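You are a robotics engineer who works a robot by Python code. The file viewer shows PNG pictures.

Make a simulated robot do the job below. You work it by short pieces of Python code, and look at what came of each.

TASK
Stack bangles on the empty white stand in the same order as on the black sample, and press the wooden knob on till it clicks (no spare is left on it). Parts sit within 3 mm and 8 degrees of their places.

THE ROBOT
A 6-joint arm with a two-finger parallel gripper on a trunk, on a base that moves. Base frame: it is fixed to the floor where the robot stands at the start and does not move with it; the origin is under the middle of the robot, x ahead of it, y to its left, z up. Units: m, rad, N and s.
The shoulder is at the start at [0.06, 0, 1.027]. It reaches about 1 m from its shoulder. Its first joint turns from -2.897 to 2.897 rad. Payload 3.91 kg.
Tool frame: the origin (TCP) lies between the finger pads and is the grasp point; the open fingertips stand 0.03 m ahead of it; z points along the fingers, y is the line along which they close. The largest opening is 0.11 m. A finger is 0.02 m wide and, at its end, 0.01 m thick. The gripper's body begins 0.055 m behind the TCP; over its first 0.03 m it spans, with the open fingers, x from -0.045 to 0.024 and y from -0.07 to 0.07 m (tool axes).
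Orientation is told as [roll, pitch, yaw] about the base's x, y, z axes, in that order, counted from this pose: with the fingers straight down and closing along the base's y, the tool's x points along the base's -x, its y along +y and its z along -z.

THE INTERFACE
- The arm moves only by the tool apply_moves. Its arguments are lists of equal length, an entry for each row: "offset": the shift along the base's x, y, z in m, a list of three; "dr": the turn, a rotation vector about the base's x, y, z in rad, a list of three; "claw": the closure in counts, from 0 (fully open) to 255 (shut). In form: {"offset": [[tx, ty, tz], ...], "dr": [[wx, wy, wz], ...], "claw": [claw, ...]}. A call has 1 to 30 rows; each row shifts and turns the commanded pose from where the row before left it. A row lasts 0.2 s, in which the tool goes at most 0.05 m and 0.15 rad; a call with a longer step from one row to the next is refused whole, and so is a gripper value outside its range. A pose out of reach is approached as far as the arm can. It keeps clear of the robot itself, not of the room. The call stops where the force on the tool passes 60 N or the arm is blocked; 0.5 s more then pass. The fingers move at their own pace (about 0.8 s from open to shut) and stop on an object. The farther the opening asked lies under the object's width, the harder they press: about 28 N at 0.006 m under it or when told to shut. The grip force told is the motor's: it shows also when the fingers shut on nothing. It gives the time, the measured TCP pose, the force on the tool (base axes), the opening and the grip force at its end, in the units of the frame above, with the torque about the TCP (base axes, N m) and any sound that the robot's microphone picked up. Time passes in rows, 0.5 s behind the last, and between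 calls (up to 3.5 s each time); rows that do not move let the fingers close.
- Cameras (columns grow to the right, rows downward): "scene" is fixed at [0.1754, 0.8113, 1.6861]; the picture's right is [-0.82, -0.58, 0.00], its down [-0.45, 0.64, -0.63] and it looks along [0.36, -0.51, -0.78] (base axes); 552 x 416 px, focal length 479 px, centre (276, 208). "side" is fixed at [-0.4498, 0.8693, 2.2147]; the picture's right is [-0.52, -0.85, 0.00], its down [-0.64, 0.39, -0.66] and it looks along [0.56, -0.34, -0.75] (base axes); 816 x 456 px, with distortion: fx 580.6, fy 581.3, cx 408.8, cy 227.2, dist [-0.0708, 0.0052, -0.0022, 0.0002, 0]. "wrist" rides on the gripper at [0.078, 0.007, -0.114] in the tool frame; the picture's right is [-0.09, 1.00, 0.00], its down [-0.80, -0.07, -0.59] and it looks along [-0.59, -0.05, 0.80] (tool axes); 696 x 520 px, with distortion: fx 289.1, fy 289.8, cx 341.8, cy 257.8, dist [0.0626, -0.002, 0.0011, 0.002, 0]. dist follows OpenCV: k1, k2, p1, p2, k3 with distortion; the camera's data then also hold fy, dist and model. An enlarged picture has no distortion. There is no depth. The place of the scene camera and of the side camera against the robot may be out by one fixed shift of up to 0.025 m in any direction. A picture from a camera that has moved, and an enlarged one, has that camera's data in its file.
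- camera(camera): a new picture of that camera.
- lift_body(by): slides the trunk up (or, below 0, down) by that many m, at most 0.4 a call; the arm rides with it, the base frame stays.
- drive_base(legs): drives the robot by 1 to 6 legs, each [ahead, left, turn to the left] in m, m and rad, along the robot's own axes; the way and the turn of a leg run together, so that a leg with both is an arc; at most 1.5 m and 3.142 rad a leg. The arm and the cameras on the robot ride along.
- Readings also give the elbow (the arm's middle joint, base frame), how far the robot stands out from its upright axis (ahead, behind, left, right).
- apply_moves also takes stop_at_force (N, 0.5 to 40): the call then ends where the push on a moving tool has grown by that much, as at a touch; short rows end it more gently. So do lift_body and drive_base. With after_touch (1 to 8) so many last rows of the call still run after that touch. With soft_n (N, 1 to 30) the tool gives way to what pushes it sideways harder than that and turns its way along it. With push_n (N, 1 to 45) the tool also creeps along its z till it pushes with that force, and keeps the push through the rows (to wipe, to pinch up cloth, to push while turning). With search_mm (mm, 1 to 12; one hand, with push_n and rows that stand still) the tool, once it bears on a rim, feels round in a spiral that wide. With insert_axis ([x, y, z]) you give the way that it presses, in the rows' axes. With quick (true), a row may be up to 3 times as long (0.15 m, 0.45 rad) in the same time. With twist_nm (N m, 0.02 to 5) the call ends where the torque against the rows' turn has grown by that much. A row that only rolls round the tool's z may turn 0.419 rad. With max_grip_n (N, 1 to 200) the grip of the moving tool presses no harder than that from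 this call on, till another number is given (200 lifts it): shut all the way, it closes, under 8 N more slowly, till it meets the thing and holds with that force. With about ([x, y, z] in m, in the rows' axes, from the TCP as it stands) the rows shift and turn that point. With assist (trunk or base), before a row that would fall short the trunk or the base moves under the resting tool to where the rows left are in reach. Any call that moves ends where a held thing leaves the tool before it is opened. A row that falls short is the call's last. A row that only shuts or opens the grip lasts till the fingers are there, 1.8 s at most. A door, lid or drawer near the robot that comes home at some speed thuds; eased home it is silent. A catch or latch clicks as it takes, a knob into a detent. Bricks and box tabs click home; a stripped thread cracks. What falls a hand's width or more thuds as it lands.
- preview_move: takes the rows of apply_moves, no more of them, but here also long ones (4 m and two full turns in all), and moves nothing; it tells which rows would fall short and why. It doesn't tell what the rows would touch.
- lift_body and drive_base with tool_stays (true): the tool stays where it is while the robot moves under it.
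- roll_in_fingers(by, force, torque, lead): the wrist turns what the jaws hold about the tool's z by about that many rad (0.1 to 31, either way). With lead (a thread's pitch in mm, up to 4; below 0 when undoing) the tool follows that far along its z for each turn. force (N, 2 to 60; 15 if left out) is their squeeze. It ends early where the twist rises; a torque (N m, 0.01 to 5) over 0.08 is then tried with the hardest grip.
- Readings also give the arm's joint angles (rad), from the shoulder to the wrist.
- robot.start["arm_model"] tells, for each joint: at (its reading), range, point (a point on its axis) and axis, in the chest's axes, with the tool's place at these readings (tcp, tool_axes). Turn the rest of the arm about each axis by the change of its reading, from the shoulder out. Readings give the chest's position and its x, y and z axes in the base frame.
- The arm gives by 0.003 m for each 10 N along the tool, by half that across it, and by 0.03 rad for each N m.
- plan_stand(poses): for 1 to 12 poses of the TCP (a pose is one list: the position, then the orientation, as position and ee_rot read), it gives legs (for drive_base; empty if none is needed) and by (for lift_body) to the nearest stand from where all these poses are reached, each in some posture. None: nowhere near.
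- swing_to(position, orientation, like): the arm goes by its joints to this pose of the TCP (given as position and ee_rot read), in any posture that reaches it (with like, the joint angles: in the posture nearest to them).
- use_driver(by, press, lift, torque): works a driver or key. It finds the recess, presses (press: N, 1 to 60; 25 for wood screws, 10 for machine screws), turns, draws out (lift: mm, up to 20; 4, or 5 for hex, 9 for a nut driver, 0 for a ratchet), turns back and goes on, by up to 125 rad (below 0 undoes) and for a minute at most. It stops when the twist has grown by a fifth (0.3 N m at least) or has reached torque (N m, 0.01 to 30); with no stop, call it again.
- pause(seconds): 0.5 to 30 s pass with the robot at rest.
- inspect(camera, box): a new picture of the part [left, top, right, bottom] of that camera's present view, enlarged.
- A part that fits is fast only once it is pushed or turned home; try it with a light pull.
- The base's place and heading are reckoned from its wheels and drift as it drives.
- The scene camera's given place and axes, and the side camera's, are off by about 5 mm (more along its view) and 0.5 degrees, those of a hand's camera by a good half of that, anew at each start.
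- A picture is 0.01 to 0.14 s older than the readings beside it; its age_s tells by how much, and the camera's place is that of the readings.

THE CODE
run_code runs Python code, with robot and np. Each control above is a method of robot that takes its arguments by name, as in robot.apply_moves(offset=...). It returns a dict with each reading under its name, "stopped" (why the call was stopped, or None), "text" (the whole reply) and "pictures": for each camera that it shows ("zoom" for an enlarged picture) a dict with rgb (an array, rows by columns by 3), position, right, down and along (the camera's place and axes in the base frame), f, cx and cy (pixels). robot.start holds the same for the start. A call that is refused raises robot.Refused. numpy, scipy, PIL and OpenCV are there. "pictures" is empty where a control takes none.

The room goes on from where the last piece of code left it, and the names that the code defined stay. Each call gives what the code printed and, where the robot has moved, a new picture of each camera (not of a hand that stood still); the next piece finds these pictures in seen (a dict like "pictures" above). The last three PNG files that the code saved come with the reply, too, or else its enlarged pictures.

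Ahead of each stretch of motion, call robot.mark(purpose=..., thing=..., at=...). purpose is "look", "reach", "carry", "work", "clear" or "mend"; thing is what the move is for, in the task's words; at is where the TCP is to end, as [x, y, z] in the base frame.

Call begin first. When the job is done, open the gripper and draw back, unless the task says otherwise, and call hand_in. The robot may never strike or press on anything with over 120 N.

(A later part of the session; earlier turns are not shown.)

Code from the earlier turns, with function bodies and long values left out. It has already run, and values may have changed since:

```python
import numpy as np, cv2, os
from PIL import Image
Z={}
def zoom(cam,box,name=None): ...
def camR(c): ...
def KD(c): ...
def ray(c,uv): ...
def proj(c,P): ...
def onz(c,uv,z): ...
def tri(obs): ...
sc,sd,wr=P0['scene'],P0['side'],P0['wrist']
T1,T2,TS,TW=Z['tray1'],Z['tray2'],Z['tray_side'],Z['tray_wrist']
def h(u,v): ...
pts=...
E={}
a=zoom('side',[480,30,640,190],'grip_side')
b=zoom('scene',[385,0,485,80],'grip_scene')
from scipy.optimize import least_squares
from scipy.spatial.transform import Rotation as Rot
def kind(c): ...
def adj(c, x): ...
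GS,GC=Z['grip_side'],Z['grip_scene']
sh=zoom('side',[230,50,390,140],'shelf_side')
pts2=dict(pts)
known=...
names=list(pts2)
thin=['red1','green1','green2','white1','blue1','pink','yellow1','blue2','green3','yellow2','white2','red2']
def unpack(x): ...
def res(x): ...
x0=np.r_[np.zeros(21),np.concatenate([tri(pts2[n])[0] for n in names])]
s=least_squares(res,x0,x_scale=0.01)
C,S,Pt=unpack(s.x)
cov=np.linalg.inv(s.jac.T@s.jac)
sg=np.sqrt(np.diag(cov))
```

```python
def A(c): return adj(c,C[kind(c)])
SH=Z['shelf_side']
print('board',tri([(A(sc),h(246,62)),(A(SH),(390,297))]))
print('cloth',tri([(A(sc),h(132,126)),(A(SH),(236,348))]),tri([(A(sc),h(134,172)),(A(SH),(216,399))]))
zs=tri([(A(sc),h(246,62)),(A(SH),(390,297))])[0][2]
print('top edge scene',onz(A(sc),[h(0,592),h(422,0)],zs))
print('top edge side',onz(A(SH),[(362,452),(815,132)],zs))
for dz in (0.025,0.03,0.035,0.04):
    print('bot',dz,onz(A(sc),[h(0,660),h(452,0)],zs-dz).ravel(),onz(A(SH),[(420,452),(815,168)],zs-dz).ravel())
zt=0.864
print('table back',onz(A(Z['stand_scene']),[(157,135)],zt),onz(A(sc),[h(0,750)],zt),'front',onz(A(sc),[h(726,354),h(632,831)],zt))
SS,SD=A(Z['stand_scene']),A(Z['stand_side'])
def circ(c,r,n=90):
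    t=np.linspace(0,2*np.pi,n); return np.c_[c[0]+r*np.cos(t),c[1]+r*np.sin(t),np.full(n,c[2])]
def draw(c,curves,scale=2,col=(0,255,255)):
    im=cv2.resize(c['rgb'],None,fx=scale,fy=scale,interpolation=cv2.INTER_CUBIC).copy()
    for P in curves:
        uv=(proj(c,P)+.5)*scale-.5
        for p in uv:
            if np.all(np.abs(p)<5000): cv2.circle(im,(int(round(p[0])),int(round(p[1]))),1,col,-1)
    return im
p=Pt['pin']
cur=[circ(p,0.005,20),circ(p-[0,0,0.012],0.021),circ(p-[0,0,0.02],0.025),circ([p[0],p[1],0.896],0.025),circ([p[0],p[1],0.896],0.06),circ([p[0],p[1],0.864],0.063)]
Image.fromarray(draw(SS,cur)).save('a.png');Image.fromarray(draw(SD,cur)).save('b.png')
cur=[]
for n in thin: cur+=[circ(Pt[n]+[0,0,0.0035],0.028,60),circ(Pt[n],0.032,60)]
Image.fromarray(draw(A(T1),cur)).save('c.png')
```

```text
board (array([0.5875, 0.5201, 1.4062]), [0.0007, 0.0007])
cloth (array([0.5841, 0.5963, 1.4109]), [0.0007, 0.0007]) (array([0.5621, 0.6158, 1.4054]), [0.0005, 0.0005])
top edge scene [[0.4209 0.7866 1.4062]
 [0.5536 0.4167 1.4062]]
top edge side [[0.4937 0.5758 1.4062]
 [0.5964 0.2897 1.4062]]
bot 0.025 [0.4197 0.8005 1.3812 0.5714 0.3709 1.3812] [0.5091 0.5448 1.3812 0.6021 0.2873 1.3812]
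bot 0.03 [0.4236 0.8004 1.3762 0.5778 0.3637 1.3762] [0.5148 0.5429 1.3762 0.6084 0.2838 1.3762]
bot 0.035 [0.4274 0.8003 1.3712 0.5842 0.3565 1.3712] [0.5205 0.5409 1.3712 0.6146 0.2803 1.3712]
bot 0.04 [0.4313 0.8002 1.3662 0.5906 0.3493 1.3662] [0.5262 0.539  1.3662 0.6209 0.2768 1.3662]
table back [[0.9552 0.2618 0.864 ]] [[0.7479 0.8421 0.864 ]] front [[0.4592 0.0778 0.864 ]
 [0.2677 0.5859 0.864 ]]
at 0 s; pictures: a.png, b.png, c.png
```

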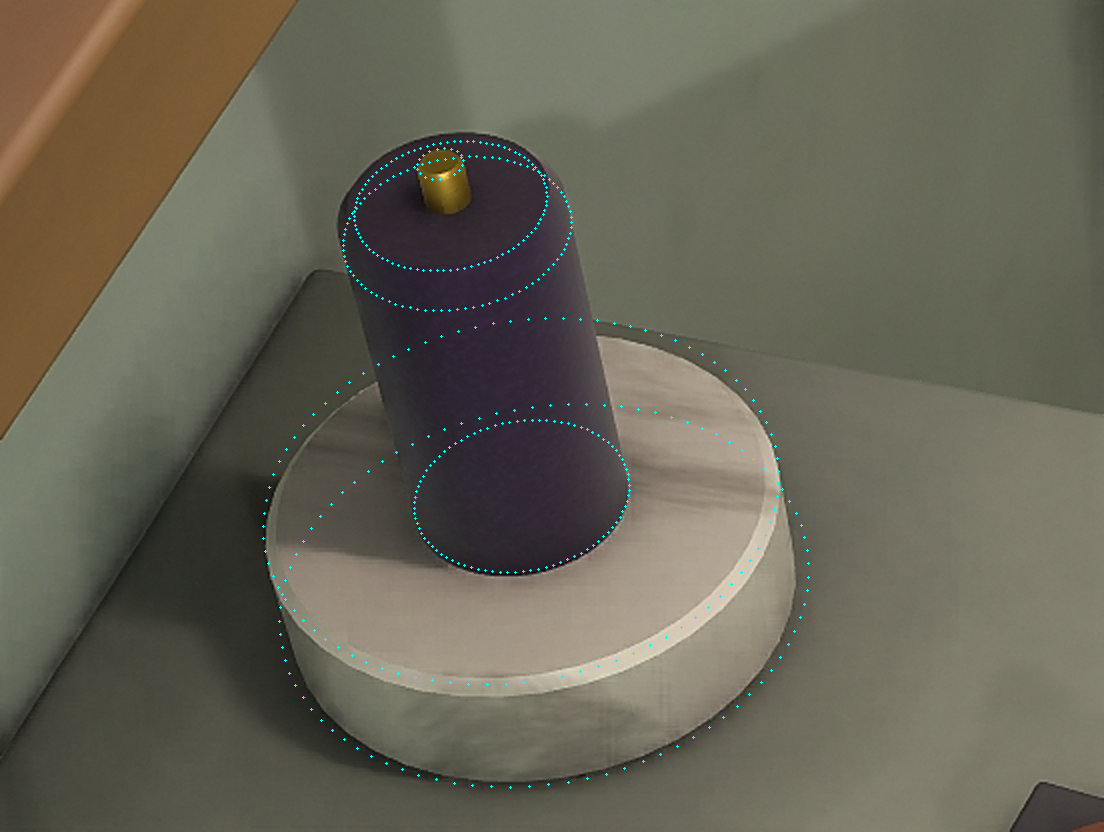

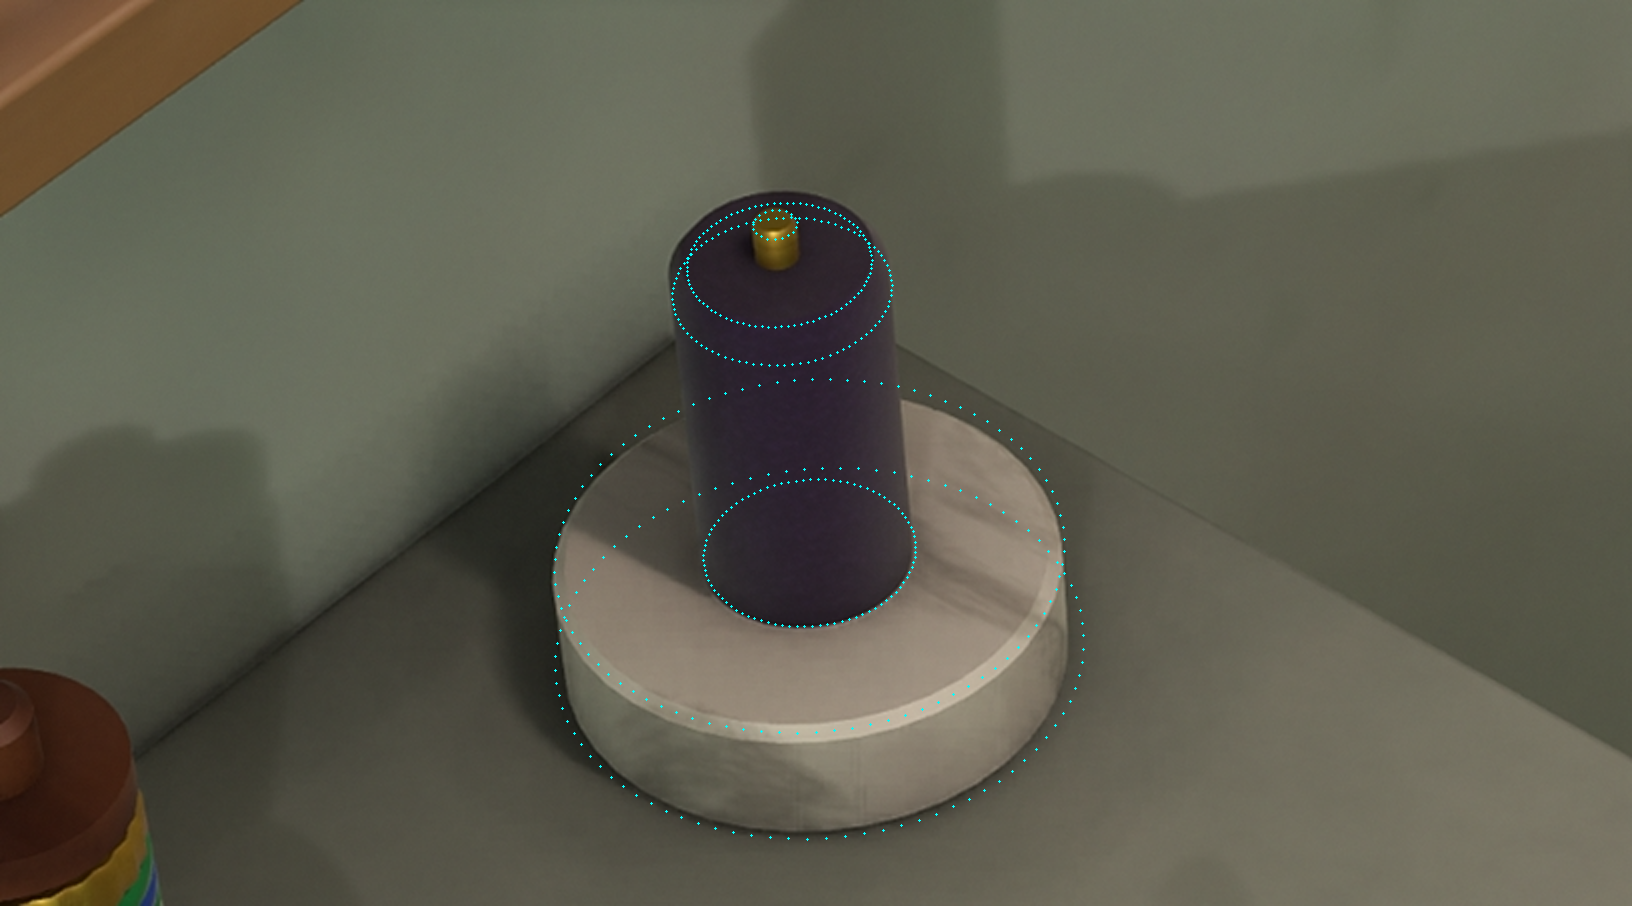

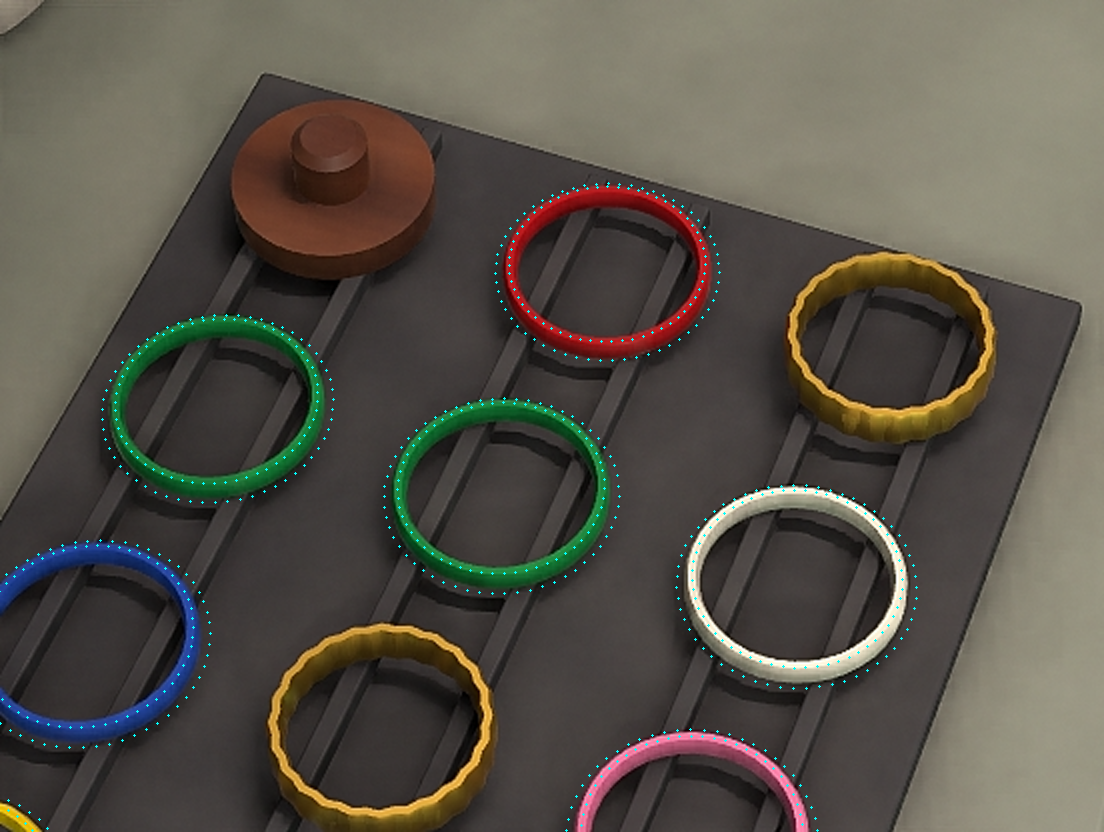

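```python
nn=np.array([0.94,0.34,0]);tt=np.array([-0.34,0.94,0])
for nm,c,uv,z in [('pedal',TW,(210,25),0.02),('pedal',sd,(386,378),0.02),('purple',sd,(343,421),0.1),('purple',wr,(563,50),0.1)]:
    p=onz(A(c),[uv],z)[0]; print(nm,p,p@nn,p@tt)
p=tri([(A(sd),(322,401)),(A(wr),(563,50))]);print(p)
p=tri([(A(sd),(343,421)),(A(wr),(563,50))]);print(p,p[0]@nn)
yaw=0.26
poses=[[0.83,0.311,1.05,0,0,yaw],[0.83,0.311,0.94,0,0,yaw],[0.471,0.285,0.915,0,0,yaw],[0.387,0.602,0.915,0,0,yaw],[0.573,0.566,0.915,0,0,yaw],[0.47,0.624,0.915,0,0,yaw]]
print(robot.plan_stand(poses=poses)['text'])
W=np.array([0.4253,-0.1082,1.1355+0.205]); ax=np.array([0.1133,0.9936,0]); e1=np.array([0.9936,-0.1133,0]);e2=np.array([0,0,1.])
t=np.linspace(0,2*np.pi,60)[:,None]
cur=[W+ax*o+0.05*(np.cos(t)*e1+np.sin(t)*e2) for o in(-0.04,0.03)]
El=np.array([0.0894,-0.0012,1.4591])
cur+=[El+ax*o+0.07*(np.cos(t)*e1+np.sin(t)*e2) for o in(-0.06,0.06)]
Image.fromarray(draw(A(GS),cur)).save('a.png')
```

```text
pedal [0.5287 0.4072 0.02  ] 0.6354319388422968 0.20296797854865828
pedal [0.543  0.3919 0.02  ] 0.6436148869425633 0.18375069812487332
purple [0.437  0.6368 0.1   ] 0.6273172899894752 0.44995168888981885
purple [0.4536 0.5718 0.1   ] 0.6208329763168859 0.3832726849649681
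(array([0.5107, 0.6389, 0.0554]), [0.0622, 0.0622])
(array([0.4667, 0.6253, 0.0147]), [0.0059, 0.0059]) 0.6512811983429492
legs: [[0.225, 0.075, 0.0], [0.0, 0.0, 0.262]]
by: 0.0
at 0 s; pictures: scene, wrist, side, a.png
```

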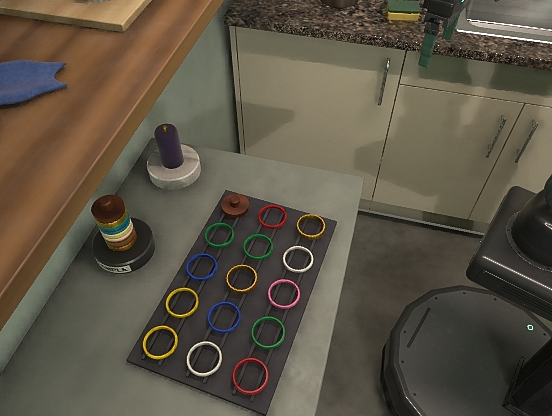

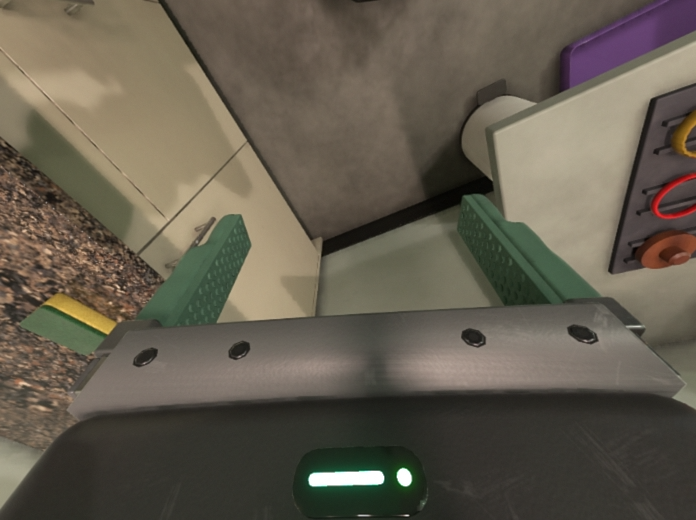

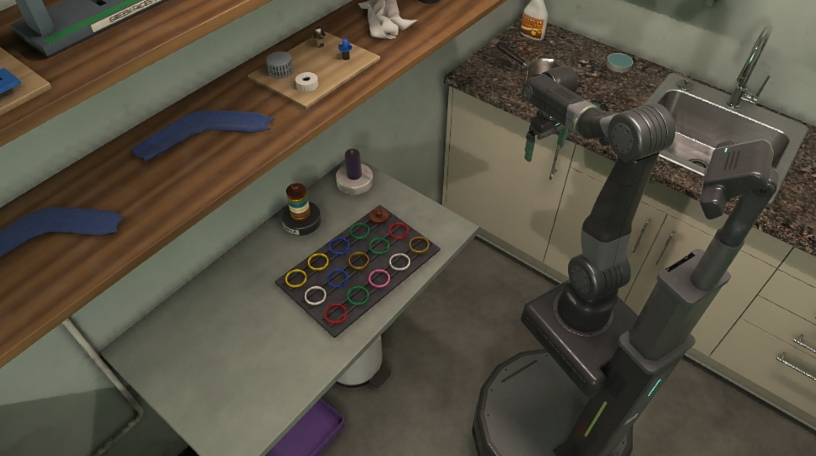

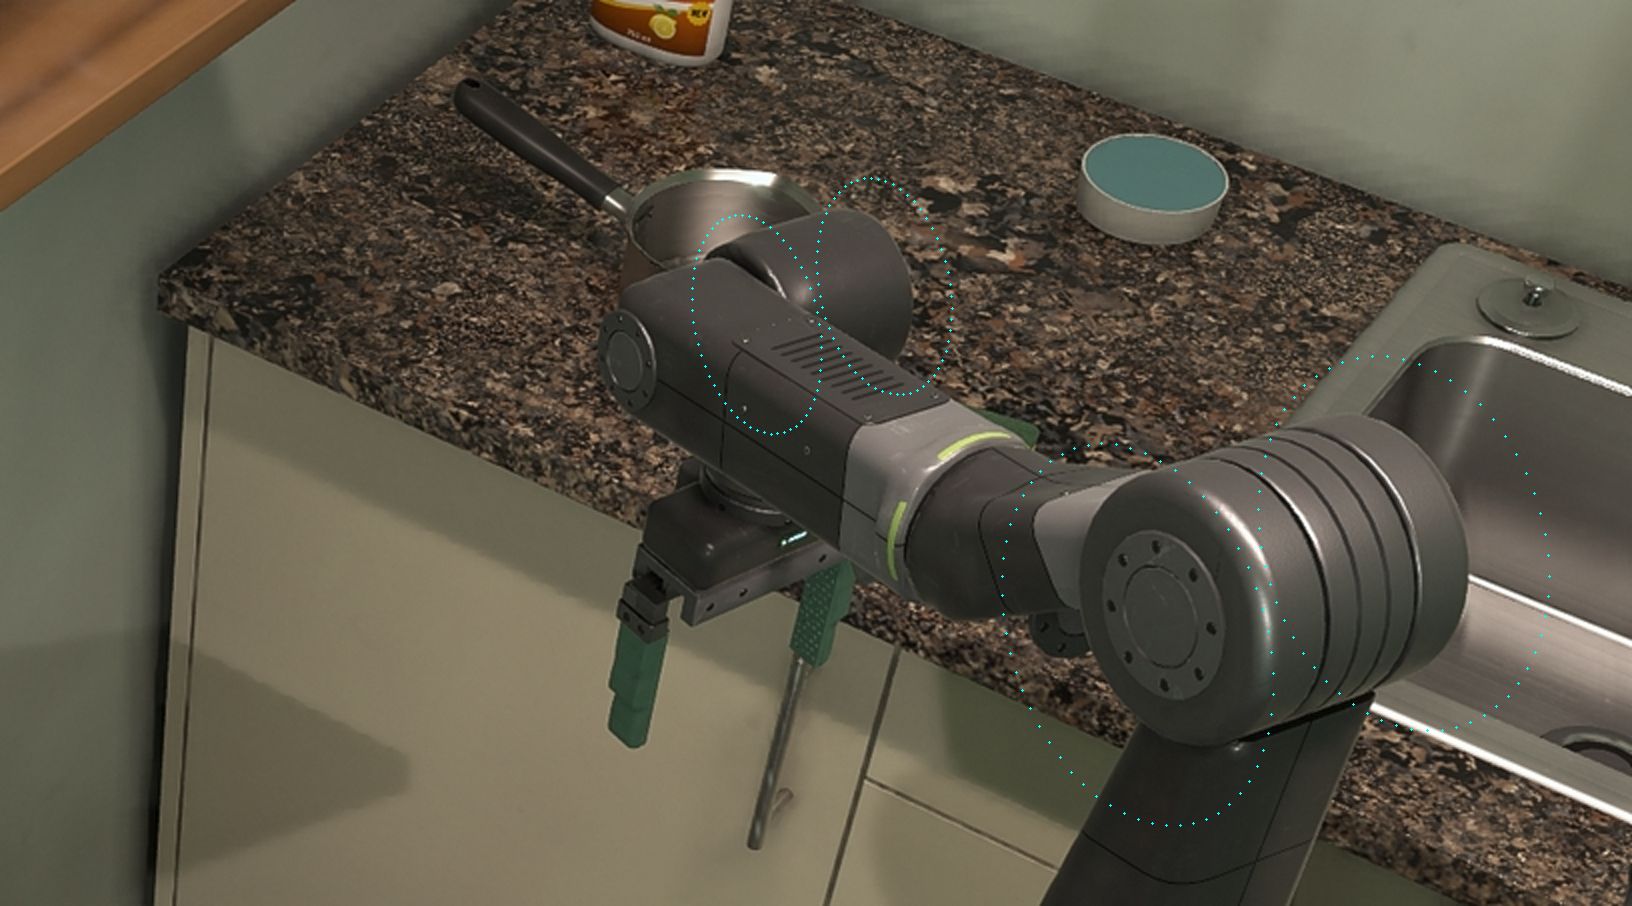

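```python
from scipy.ndimage import map_coordinates, gaussian_filter
def zoom_at(cam,base,P,half,name=None):
    u,v=proj(base,P)[0]; H,Wd=base['rgb'].shape[:2]
    box=[int(max(0,u-half)),int(max(0,v-half)),int(min(Wd,u+half)),int(min(H,v+half))]
    return zoom(cam,box,name)
def sdist(c,uv,cen,prof,mode):
    # signed planar distance of the pixel's ray from an upright solid of revolution
    d=ray(c,uv); pr=np.array(prof,float)
    tk=(cen[2]+pr[:,1][None,:]-c['position'][2])/d[:,2:3]
    X=c['position'][0]+d[:,0:1]*tk-cen[0];Y=c['position'][1]+d[:,1:2]*tk-cen[1]
    D=np.hypot(X,Y)-pr[:,0][None,:]
    return D.min(1) if mode=='out' else D.max(1)
def dense(prof,n=8):
    pr=np.array(prof,float)
    if len(pr)==1: return pr
    return np.concatenate([np.linspace(pr[i],pr[i+1],n) for i in range(len(pr)-1)])
def outline(c,cen,prof,mode,n=120):
    pr=np.array(prof); m=proj(c,np.array(cen)+[0,0,pr[:,1].mean()])[0]
    t=np.linspace(0,2*np.pi,n,endpoint=False); dv=np.c_[np.cos(t),np.sin(t)]
    allp=np.concatenate([proj(c,circ(np.array(cen)+[0,0,z],r,16)) for r,z in pr[::max(1,len(pr)//6)]])
    lo=np.zeros(n);hi=np.full(n,np.linalg.norm(allp-m,axis=1).max()*1.4)
    for _ in range(16):
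        mid=(lo+hi)/2; s=sdist(c,m+dv*mid[:,None],cen,pr,mode)
        lo=np.where(s<0,mid,lo);hi=np.where(s<0,hi,mid)
    uv=m+dv*lo[:,None]
    tg=np.roll(uv,-1,0)-np.roll(uv,1,0); nr=np.c_[tg[:,1],-tg[:,0]]; nr/=np.linalg.norm(nr,axis=1,keepdims=True)+1e-9
    return uv,nr
def feat(c,col):
    im=c['rgb'].astype(float);R,G,B=im[...,0],im[...,1],im[...,2]
    f={'red':R-G,'green':G-R,'blue':B-R,'yellow':(R+G)/2-B,'gold':(R+G)/2-B,'pink':R-G,'white':(R+G+B)/3,'knob':R-G,'purple':B-G}[col]
    return gaussian_filter(f,0.8)
def edges(F,uv,nr,w,sign,thr=2.0):
    s=np.arange(-w,w+.01,.25); X=uv[:,0:1]+nr[:,0:1]*s;Y=uv[:,1:2]+nr[:,1:2]*s
    ok=(X.min(1)>1)&(X.max(1)<F.shape[1]-2)&(Y.min(1)>1)&(Y.max(1)<F.shape[0]-2)
    V=map_coordinates(F,[Y,X],order=3,mode='nearest'); g=np.gradient(V,.25,axis=1); g=np.abs(g) if sign==0 else g*sign
    i=g.argmax(1); ok&=(g.max(1)>thr)&(i>0)&(i<len(s)-1)
    return (uv+nr*s[i][:,None])[ok]
def colof(n): return n.rstrip('0123456789')
def ringprof(ro,ri,hh,ch):
    return dense([(ro-ch,-hh/2),(ro,-hh/6),(ro,hh/6),(ro-ch,hh/2)],4),np.array([(ri,-hh/2),(ri,hh/2)])
def ring_edges(c,col,cen,dims,wmm):
    po,pi=ringprof(*dims);F=feat(c,col)
    w=max(2,wmm*1e-3*c['f']/np.linalg.norm(c['position']-cen))
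    eo=edges(F,*outline(c,cen,po,'out'),w,-1); ei=edges(F,*outline(c,cen,pi,'in'),w,1)
    return eo,ei
def ring_res(c,e,cen,dims):
    po,pi=ringprof(*dims)
    return np.r_[sdist(c,e[0],cen,po,'out') if len(e[0]) else [],sdist(c,e[1],cen,pi,'in') if len(e[1]) else []]
rings=thin+['gold1','gold2']
RZ={n:[zoom_at('scene',A(sc),Pt[n],32),zoom_at('side',A(sd),Pt[n],30)] for n in rings+['knobtop']}
RE={}
for n in rings:
    cs=[A(c) for c in RZ[n]]; x=np.r_[Pt[n],0.0295,0.0262,0.012 if 'gold' in n else 0.007,0.0005]
    for wmm in (2,1):
        es=[ring_edges(c,colof(n),x[:3],x[3:],wmm) for c in cs]
        s=least_squares(lambda x:np.concatenate([ring_res(c,e,x[:3],x[3:]) for c,e in zip(cs,es)])*1e3,x,x_scale=.001,loss='soft_l1',f_scale=.2);x=s.x
    RE[n]=es
    print(n,np.round(x*1e3,2),len(s.fun),np.std(s.fun).round(2))
Image.fromarray(np.vstack([np.hstack([RZ['knobtop'][0]['rgb'],RZ['white2'][0]['rgb']]),np.hstack([RZ['gold1'][0]['rgb'],RZ['gold2'][0]['rgb']])])).save('b.png')
```

```text
red1 [552.94 306.58 885.65  29.52  26.3    6.08   0.54] 472 0.19
green1 [614.   407.5  886.31  29.48  26.33   6.11   0.53] 475 0.18
green2 [532.18 385.69 885.99  29.53  26.31   5.96   0.5 ] 473 0.15
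white1 [  450.13   363.93   885.74 -3718.18    26.12     5.5  -3747.47] 472 0.18
blue1 [593.13 486.7  886.95  29.55  26.24   5.93   0.5 ] 476 0.17
pink [429.27 443.25 886.54  29.57  26.08   5.28   0.22] 474 0.14
yellow1 [572.36 565.98 887.4   29.61  26.21   5.7    0.48] 476 0.14
blue2 [490.38 544.33 887.38  29.6   26.14   5.4    0.37] 475 0.13
green3 [408.43 522.6  887.12  29.57  26.14   5.2    0.27] 477 0.14
yellow2 [551.42 645.21 888.28  29.66  26.14   5.52   0.49] 478 0.13
white2 [469.59 623.46 887.73  29.74  26.08   5.31   0.41] 475 0.17
red2 [387.63 601.8  887.56  29.61  26.05   4.92   0.21] 477 0.16
gold1 [471.04 284.74 888.42  29.38  25.98  12.09   0.7 ] 471 0.28
gold2 [   511.39    464.92    889.48 -13988.32     26.15     12.63 -14016.77] 364 0.32
at 0 s; pictures: b.png
```

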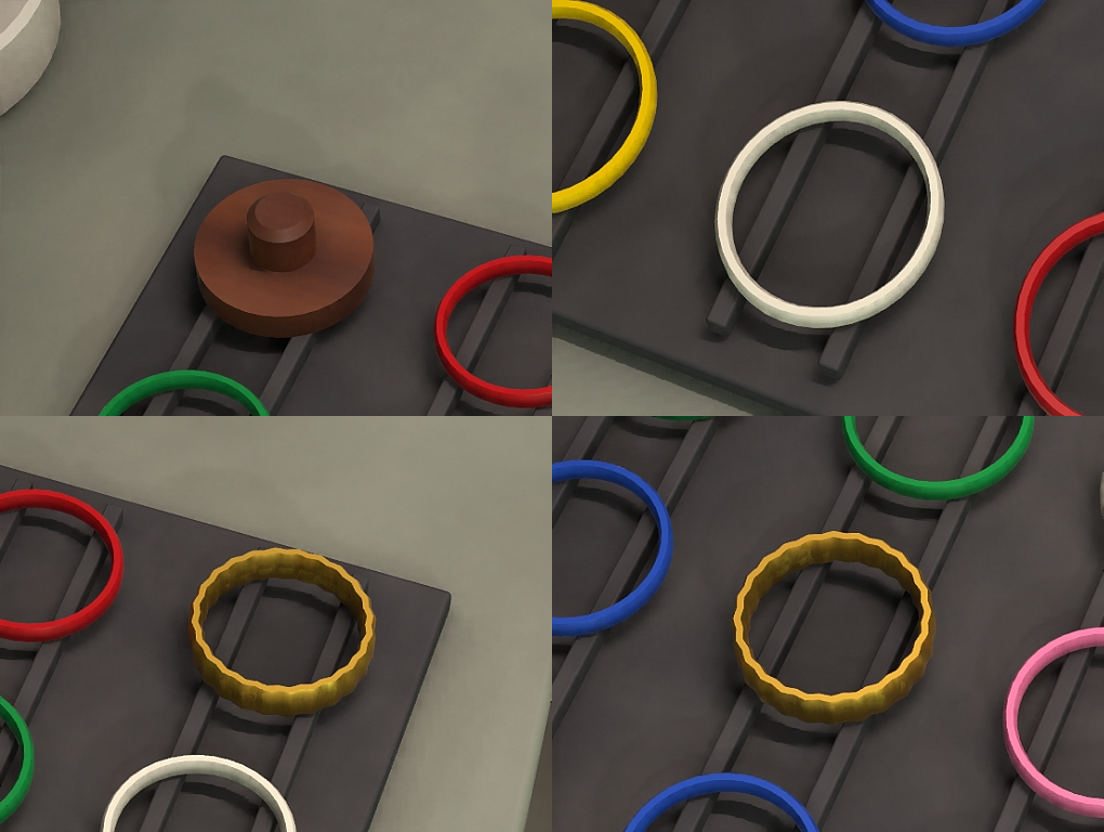

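```python
robot.mark(purpose='reach',thing='gold bangle',at=[0.527,0.205,1.135])
r=robot.drive_base(legs=[[0.112,0.19,0.26]])
print(r['text'])
```

```text
time_s: 2.0
position: [0.5244, 0.2092, 1.1356]
ee_rot: [0.0, 0.0, 0.261]
contact_force: [0.5, -0.2, 0.0]
wrist_torque: [-0.02, 0.02, 0.01]
gripper_width: 0.1101
finger_force: 0.0
joint angles: [0.113, 0.187, 0.0, 1.576, 0.0, 1.379, -0.113]
elbow: [0.1767, 0.2204, 1.4594]
trunk travel left (down, up): [-0.442, 0.098]
robot x, y, heading: [0.0852, 0.2026, 0.261]
stands out: [0.472, 0.28, 0.28, 0.28]
chest position: [0.0872, 0.2021, 1.0266]
chest axes: [[0.9662, 0.2576, -0.0005], [-0.2576, 0.9662, 0.0001], [0.0005, 0.0001, 1.0]]
at 2 s; pictures: scene, wrist, side
```

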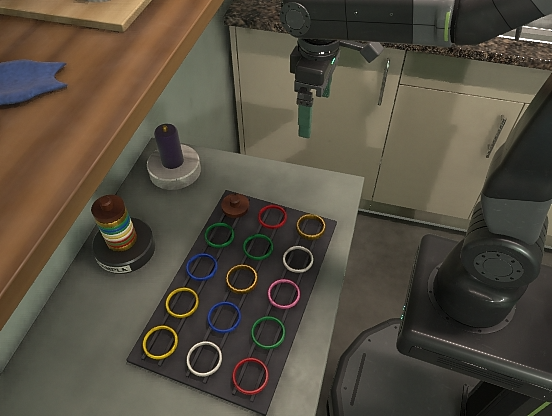

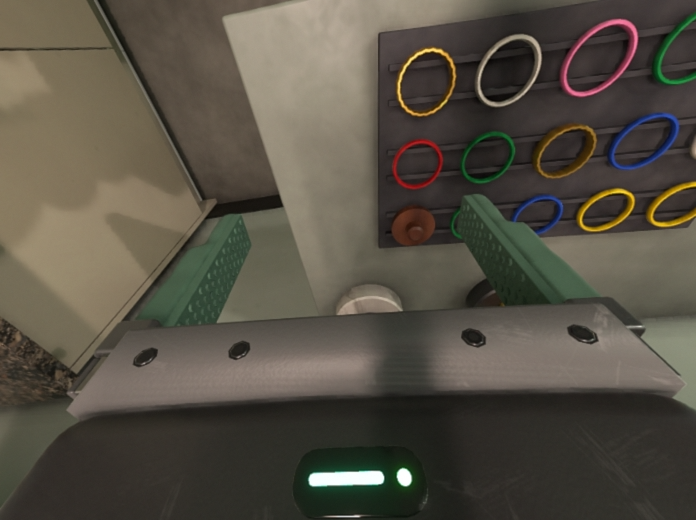

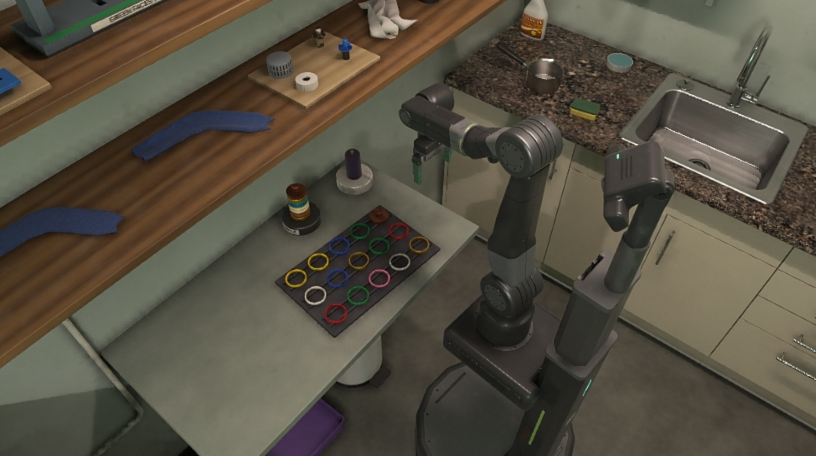

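```python
R0=np.diag([-1.,1,-1])
def toolR(r): return Rot.from_euler('xyz',r['ee_rot']).as_matrix()@R0
def t2b(r,P): return np.array(r['position'])+np.array(P,float)@toolR(r).T
last=r; rA=r
w1=seen['wrist']; print({k:v for k,v in w1.items() if k!='rgb'}); print(r['position'],r['ee_rot'])
WZ={}
for n in ['gold1','white1','pink','red1','green2','gold2','blue2','yellow1','knobtop']:
    WZ[n]=zoom_at('wrist',A(w1),Pt[n],60)
fl=zoom('wrist',[190,185,290,275],'fl1');fr=zoom('wrist',[425,170,525,260],'fr1')
g1=zoom_at('scene',A(sc),t2b(r,[0,0,0]),45,'g1s');g2=zoom_at('side',A(sd),t2b(r,[0,0,0]),38,'g1d')
def fingercurves(r,L=0.04):
    w=r['gripper_width']/2;cs=[]
    for s in(1,-1):
        for y in (w,w+0.01):
            cs.append(t2b(r,dense([(0.01,s*y,0.03-L),(0.01,s*y,0.03),(-0.01,s*y,0.03),(-0.01,s*y,0.03-L)],14)))
    return cs
Image.fromarray(np.hstack([draw(fl,fingercurves(r),1),draw(fr,fingercurves(r),1)])).save('a.png')
Image.fromarray(np.hstack([draw(A(g1),fingercurves(r),2)[:,250:850],draw(A(g2),fingercurves(r),2)[:832,450:1200]])).save('b.png')
Image.fromarray(draw(A(w1),[circ(Pt[n],0.028,40) for n in rings])).save('c.png')
```

```text
{'position': array([0.4475, 0.1956, 1.25  ]), 'right': array([-0.1709,  0.9852,  0.0014]), 'down': array([0.7932, 0.1367, 0.5934]), 'along': array([ 0.5845,  0.1026, -0.8049]), 'f': 289.1, 'cx': 341.8, 'cy': 257.8, 'fy': 289.8, 'dist': array([ 0.0626, -0.002 ,  0.0011,  0.002 ,  0.    ]), 'model': 'radial', 'age_s': 0.049}
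[0.5244, 0.2092, 1.1356] [0.0, 0.0, 0.261]
at 2 s; pictures: a.png, b.png, c.png
```

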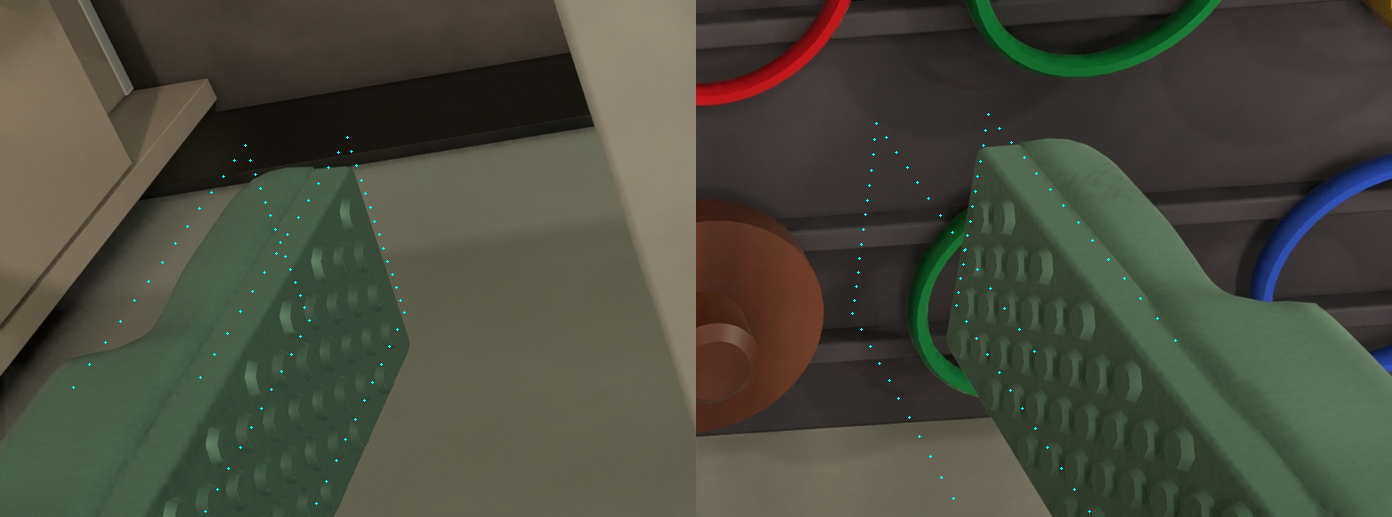

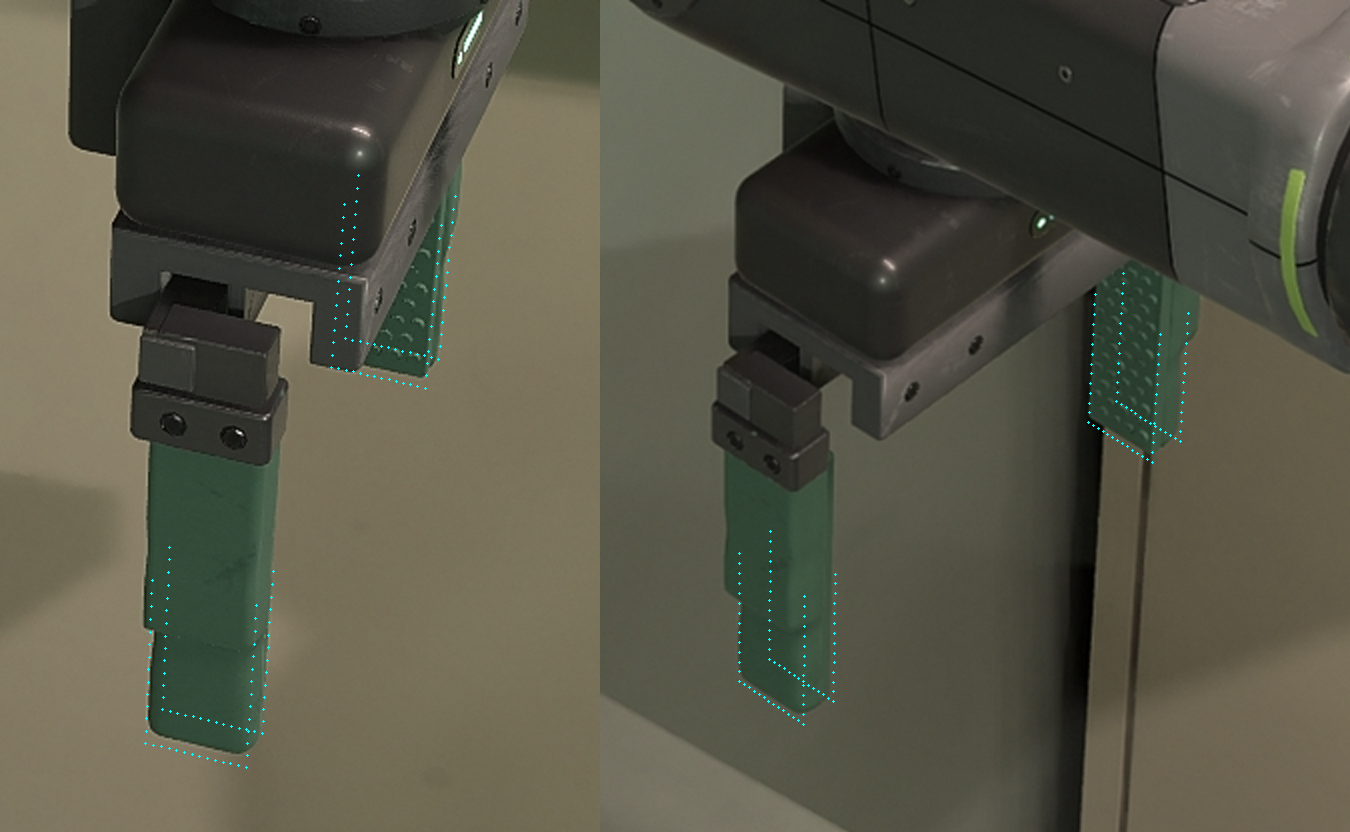

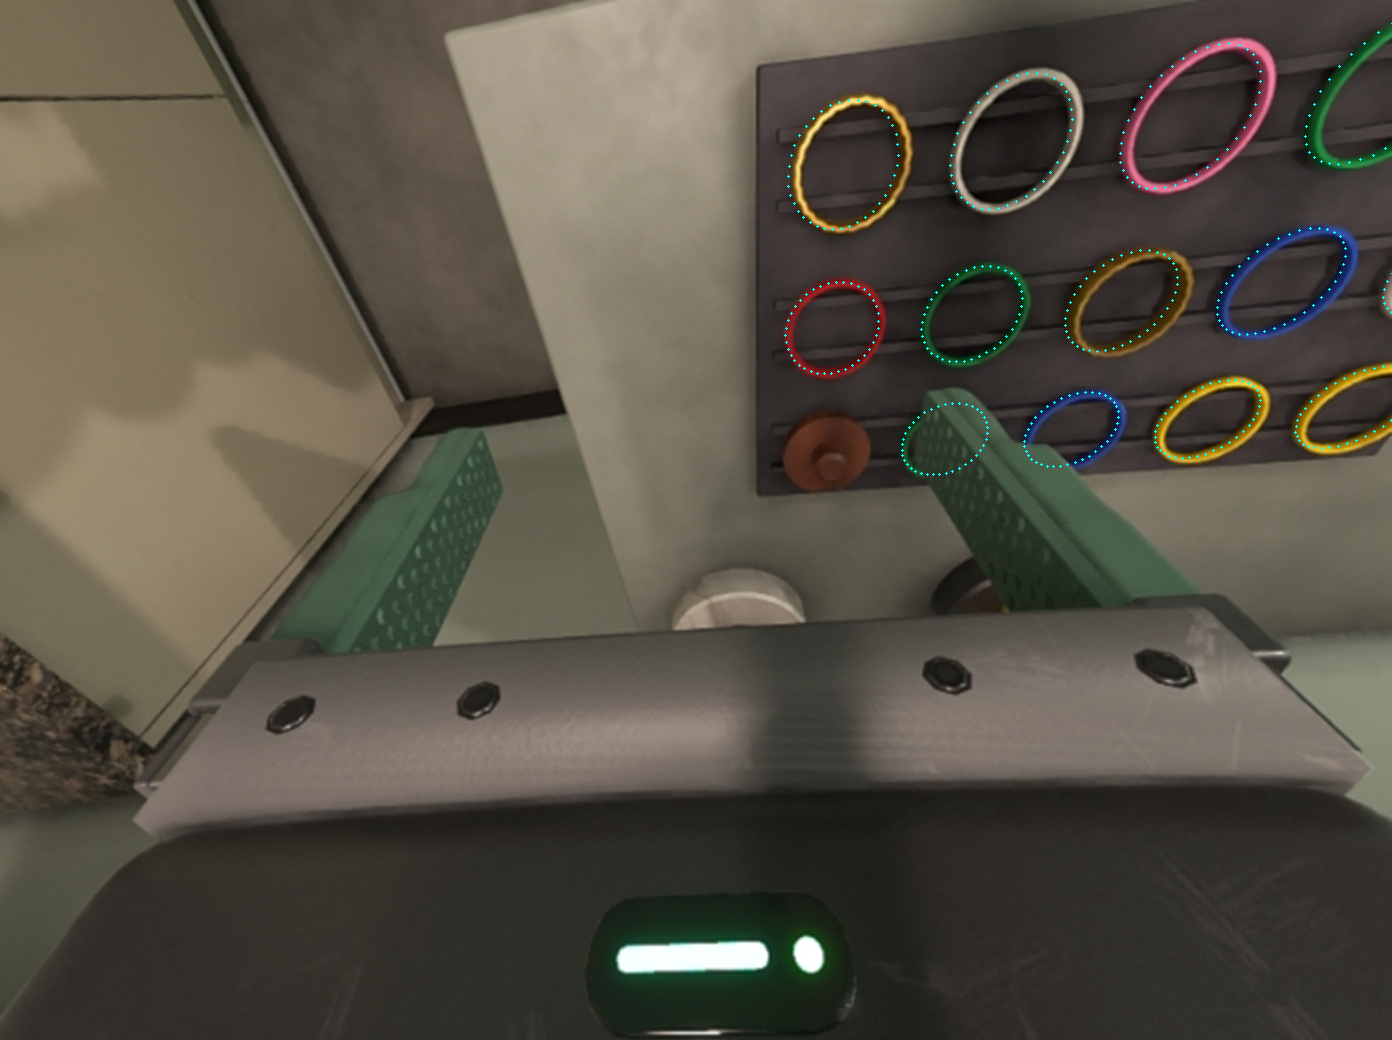

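```python
YAW=0.26
def claw(w): return int(round(np.clip(255*(1-w/0.11),0,255)))
def bez(ctrl,n=200):
    from math import comb
    ctrl=np.array(ctrl,float);k=len(ctrl)-1;t=np.linspace(0,1,n)[:,None]
    return sum(comb(k,i)*t**i*(1-t)**(k-i)*ctrl[i] for i in range(k+1))
def timed(path,step=0.045,nmin=3):
    s=np.r_[0,np.cumsum(np.linalg.norm(np.diff(path,axis=0),axis=1))];L=s[-1]
    n=nmin
    while True:
        k=np.arange(n)+.5; v=np.minimum(1,np.minimum(k,n-k)/2.5); v=v/v.sum()*L
        if v.max()<=step: break
        n+=1
    q=np.r_[0,np.cumsum(v)]
    return np.c_[[np.interp(q,s,path[:,i]) for i in range(3)]].T
def rows(path,w,yaw=None,step=0.045,nmin=3,rp=(0,0)):
    P=timed(path,step,nmin);off=np.diff(P,axis=0);n=len(off)
    dR=(Rot.from_euler('xyz',[rp[0],rp[1],YAW if yaw is None else yaw])*Rot.from_euler('xyz',last['ee_rot']).inv()).as_rotvec()
    if np.linalg.norm(dR)<0.004: dR=dR*0
    f=np.linalg.norm(off,axis=1);f=f/f.sum()
    return dict(offset=off.tolist(),dr=(f[:,None]*dR).tolist(),claw=[w]*n)
def brief(r):
    print({k:r.get(k) for k in('time_s','position','ee_rot','contact_force','wrist_torque','gripper_width','finger_force','elbow','chest position','stopped')})
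    known=('time_s','position','ee_rot','contact_force','wrist_torque','gripper_width','finger_force','joint angles','elbow','trunk travel','robot x','stands out','chest ')
    for l in r['text'].splitlines():
        if not l.startswith(known): print('  >>',l)
def do(rw,**kw):
    global last
    last=robot.apply_moves(**rw,**kw);brief(last);return last
def here(): return np.array(last['position'],float)
goal=np.array([0.4705,0.2865,0.955])
rw=rows(bez([here(),goal+[0,0,0.08],goal]),claw(0.074))
print(robot.preview_move(**rw)['text'])
robot.mark(purpose='reach',thing='gold bangle',at=[0.4705,0.2865,0.917])
do(rw); rB=last
```

```text
every row is in reach
{'time_s': 4.0, 'position': [0.4707, 0.2871, 0.9544], 'ee_rot': [0.0, 0.002, 0.261], 'contact_force': [0.6, 0.6, -0.4], 'wrist_torque': [0.01, 0.04, 0.0], 'gripper_width': 0.0739, 'finger_force': 0.0, 'elbow': [0.2424, 0.2574, 1.445], 'chest position': [0.0872, 0.2024, 1.0266], 'stopped': None}
  >> joints allow a turn about the tool's z of: [2.793, -3.142]
at 4 s; pictures: scene, wrist, side
```

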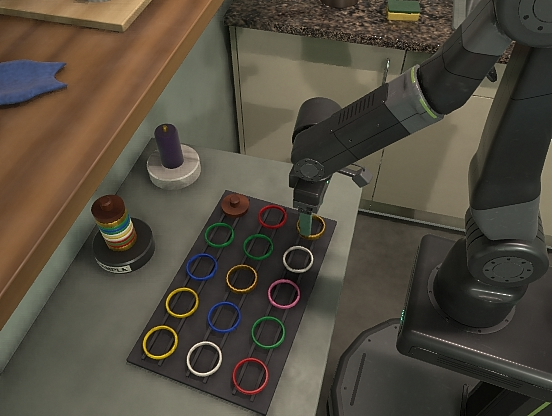

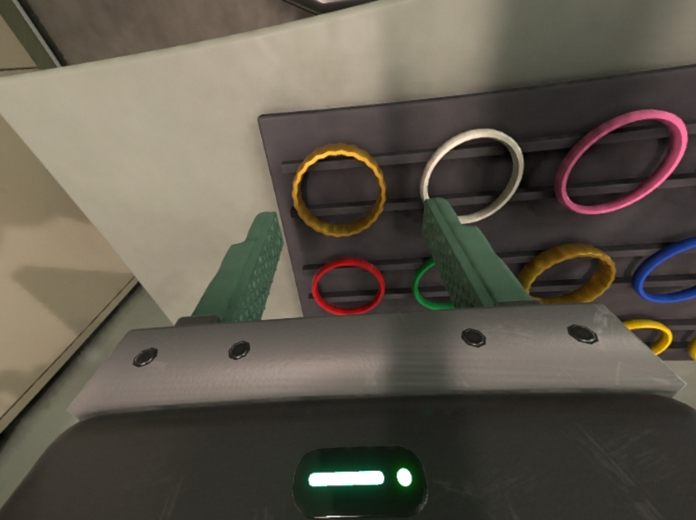

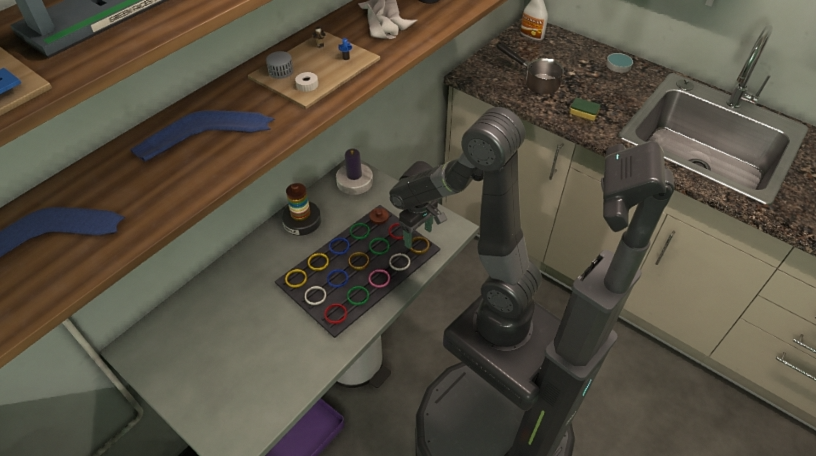

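```python
w2=seen['wrist']
WZ2={}
for n,hf in [('gold1',60),('pink',75),('red1',55),('white1',65)]:
    WZ2[n]=zoom_at('wrist',A(w2),Pt[n],hf)
fl2=zoom('wrist',[225,185,325,275],'fl2');fr2=zoom('wrist',[390,170,490,260],'fr2')
g3=zoom_at('scene',A(sc),t2b(rB,[0,0,0.015]),36,'g2s');g4=zoom_at('side',A(sd),t2b(rB,[0,0,0.015]),36,'g2d')
Image.fromarray(np.hstack([draw(fl2,fingercurves(rB),1),draw(fr2,fingercurves(rB),1)])).save('a.png')
Image.fromarray(np.hstack([draw(A(g3),fingercurves(rB),2)[:,250:850],draw(A(g4),fingercurves(rB),2)[:832,450:1200]])).save('b.png')
crop=lambda c,x,y:cv2.resize(np.clip(c['rgb'][y:y+260,x:x+110]*1.6,0,255).astype(np.uint8),None,fx=3,fy=3,interpolation=cv2.INTER_CUBIC)
Image.fromarray(np.hstack([crop(fl,310,120),crop(fr,230,120),crop(fl2,290,120),crop(fr2,230,120)])).save('c.png')
for c in (fl,fr,fl2,fr2): print(c['f'],c['cx'],c['cy'])
```

```text
1671.3 929.9 418.0
1683.0 -410.3 504.5
1669.8 731.1 418.1
1677.1 -212.7 504.5
at 4 s; pictures: a.png, b.png, c.png
```

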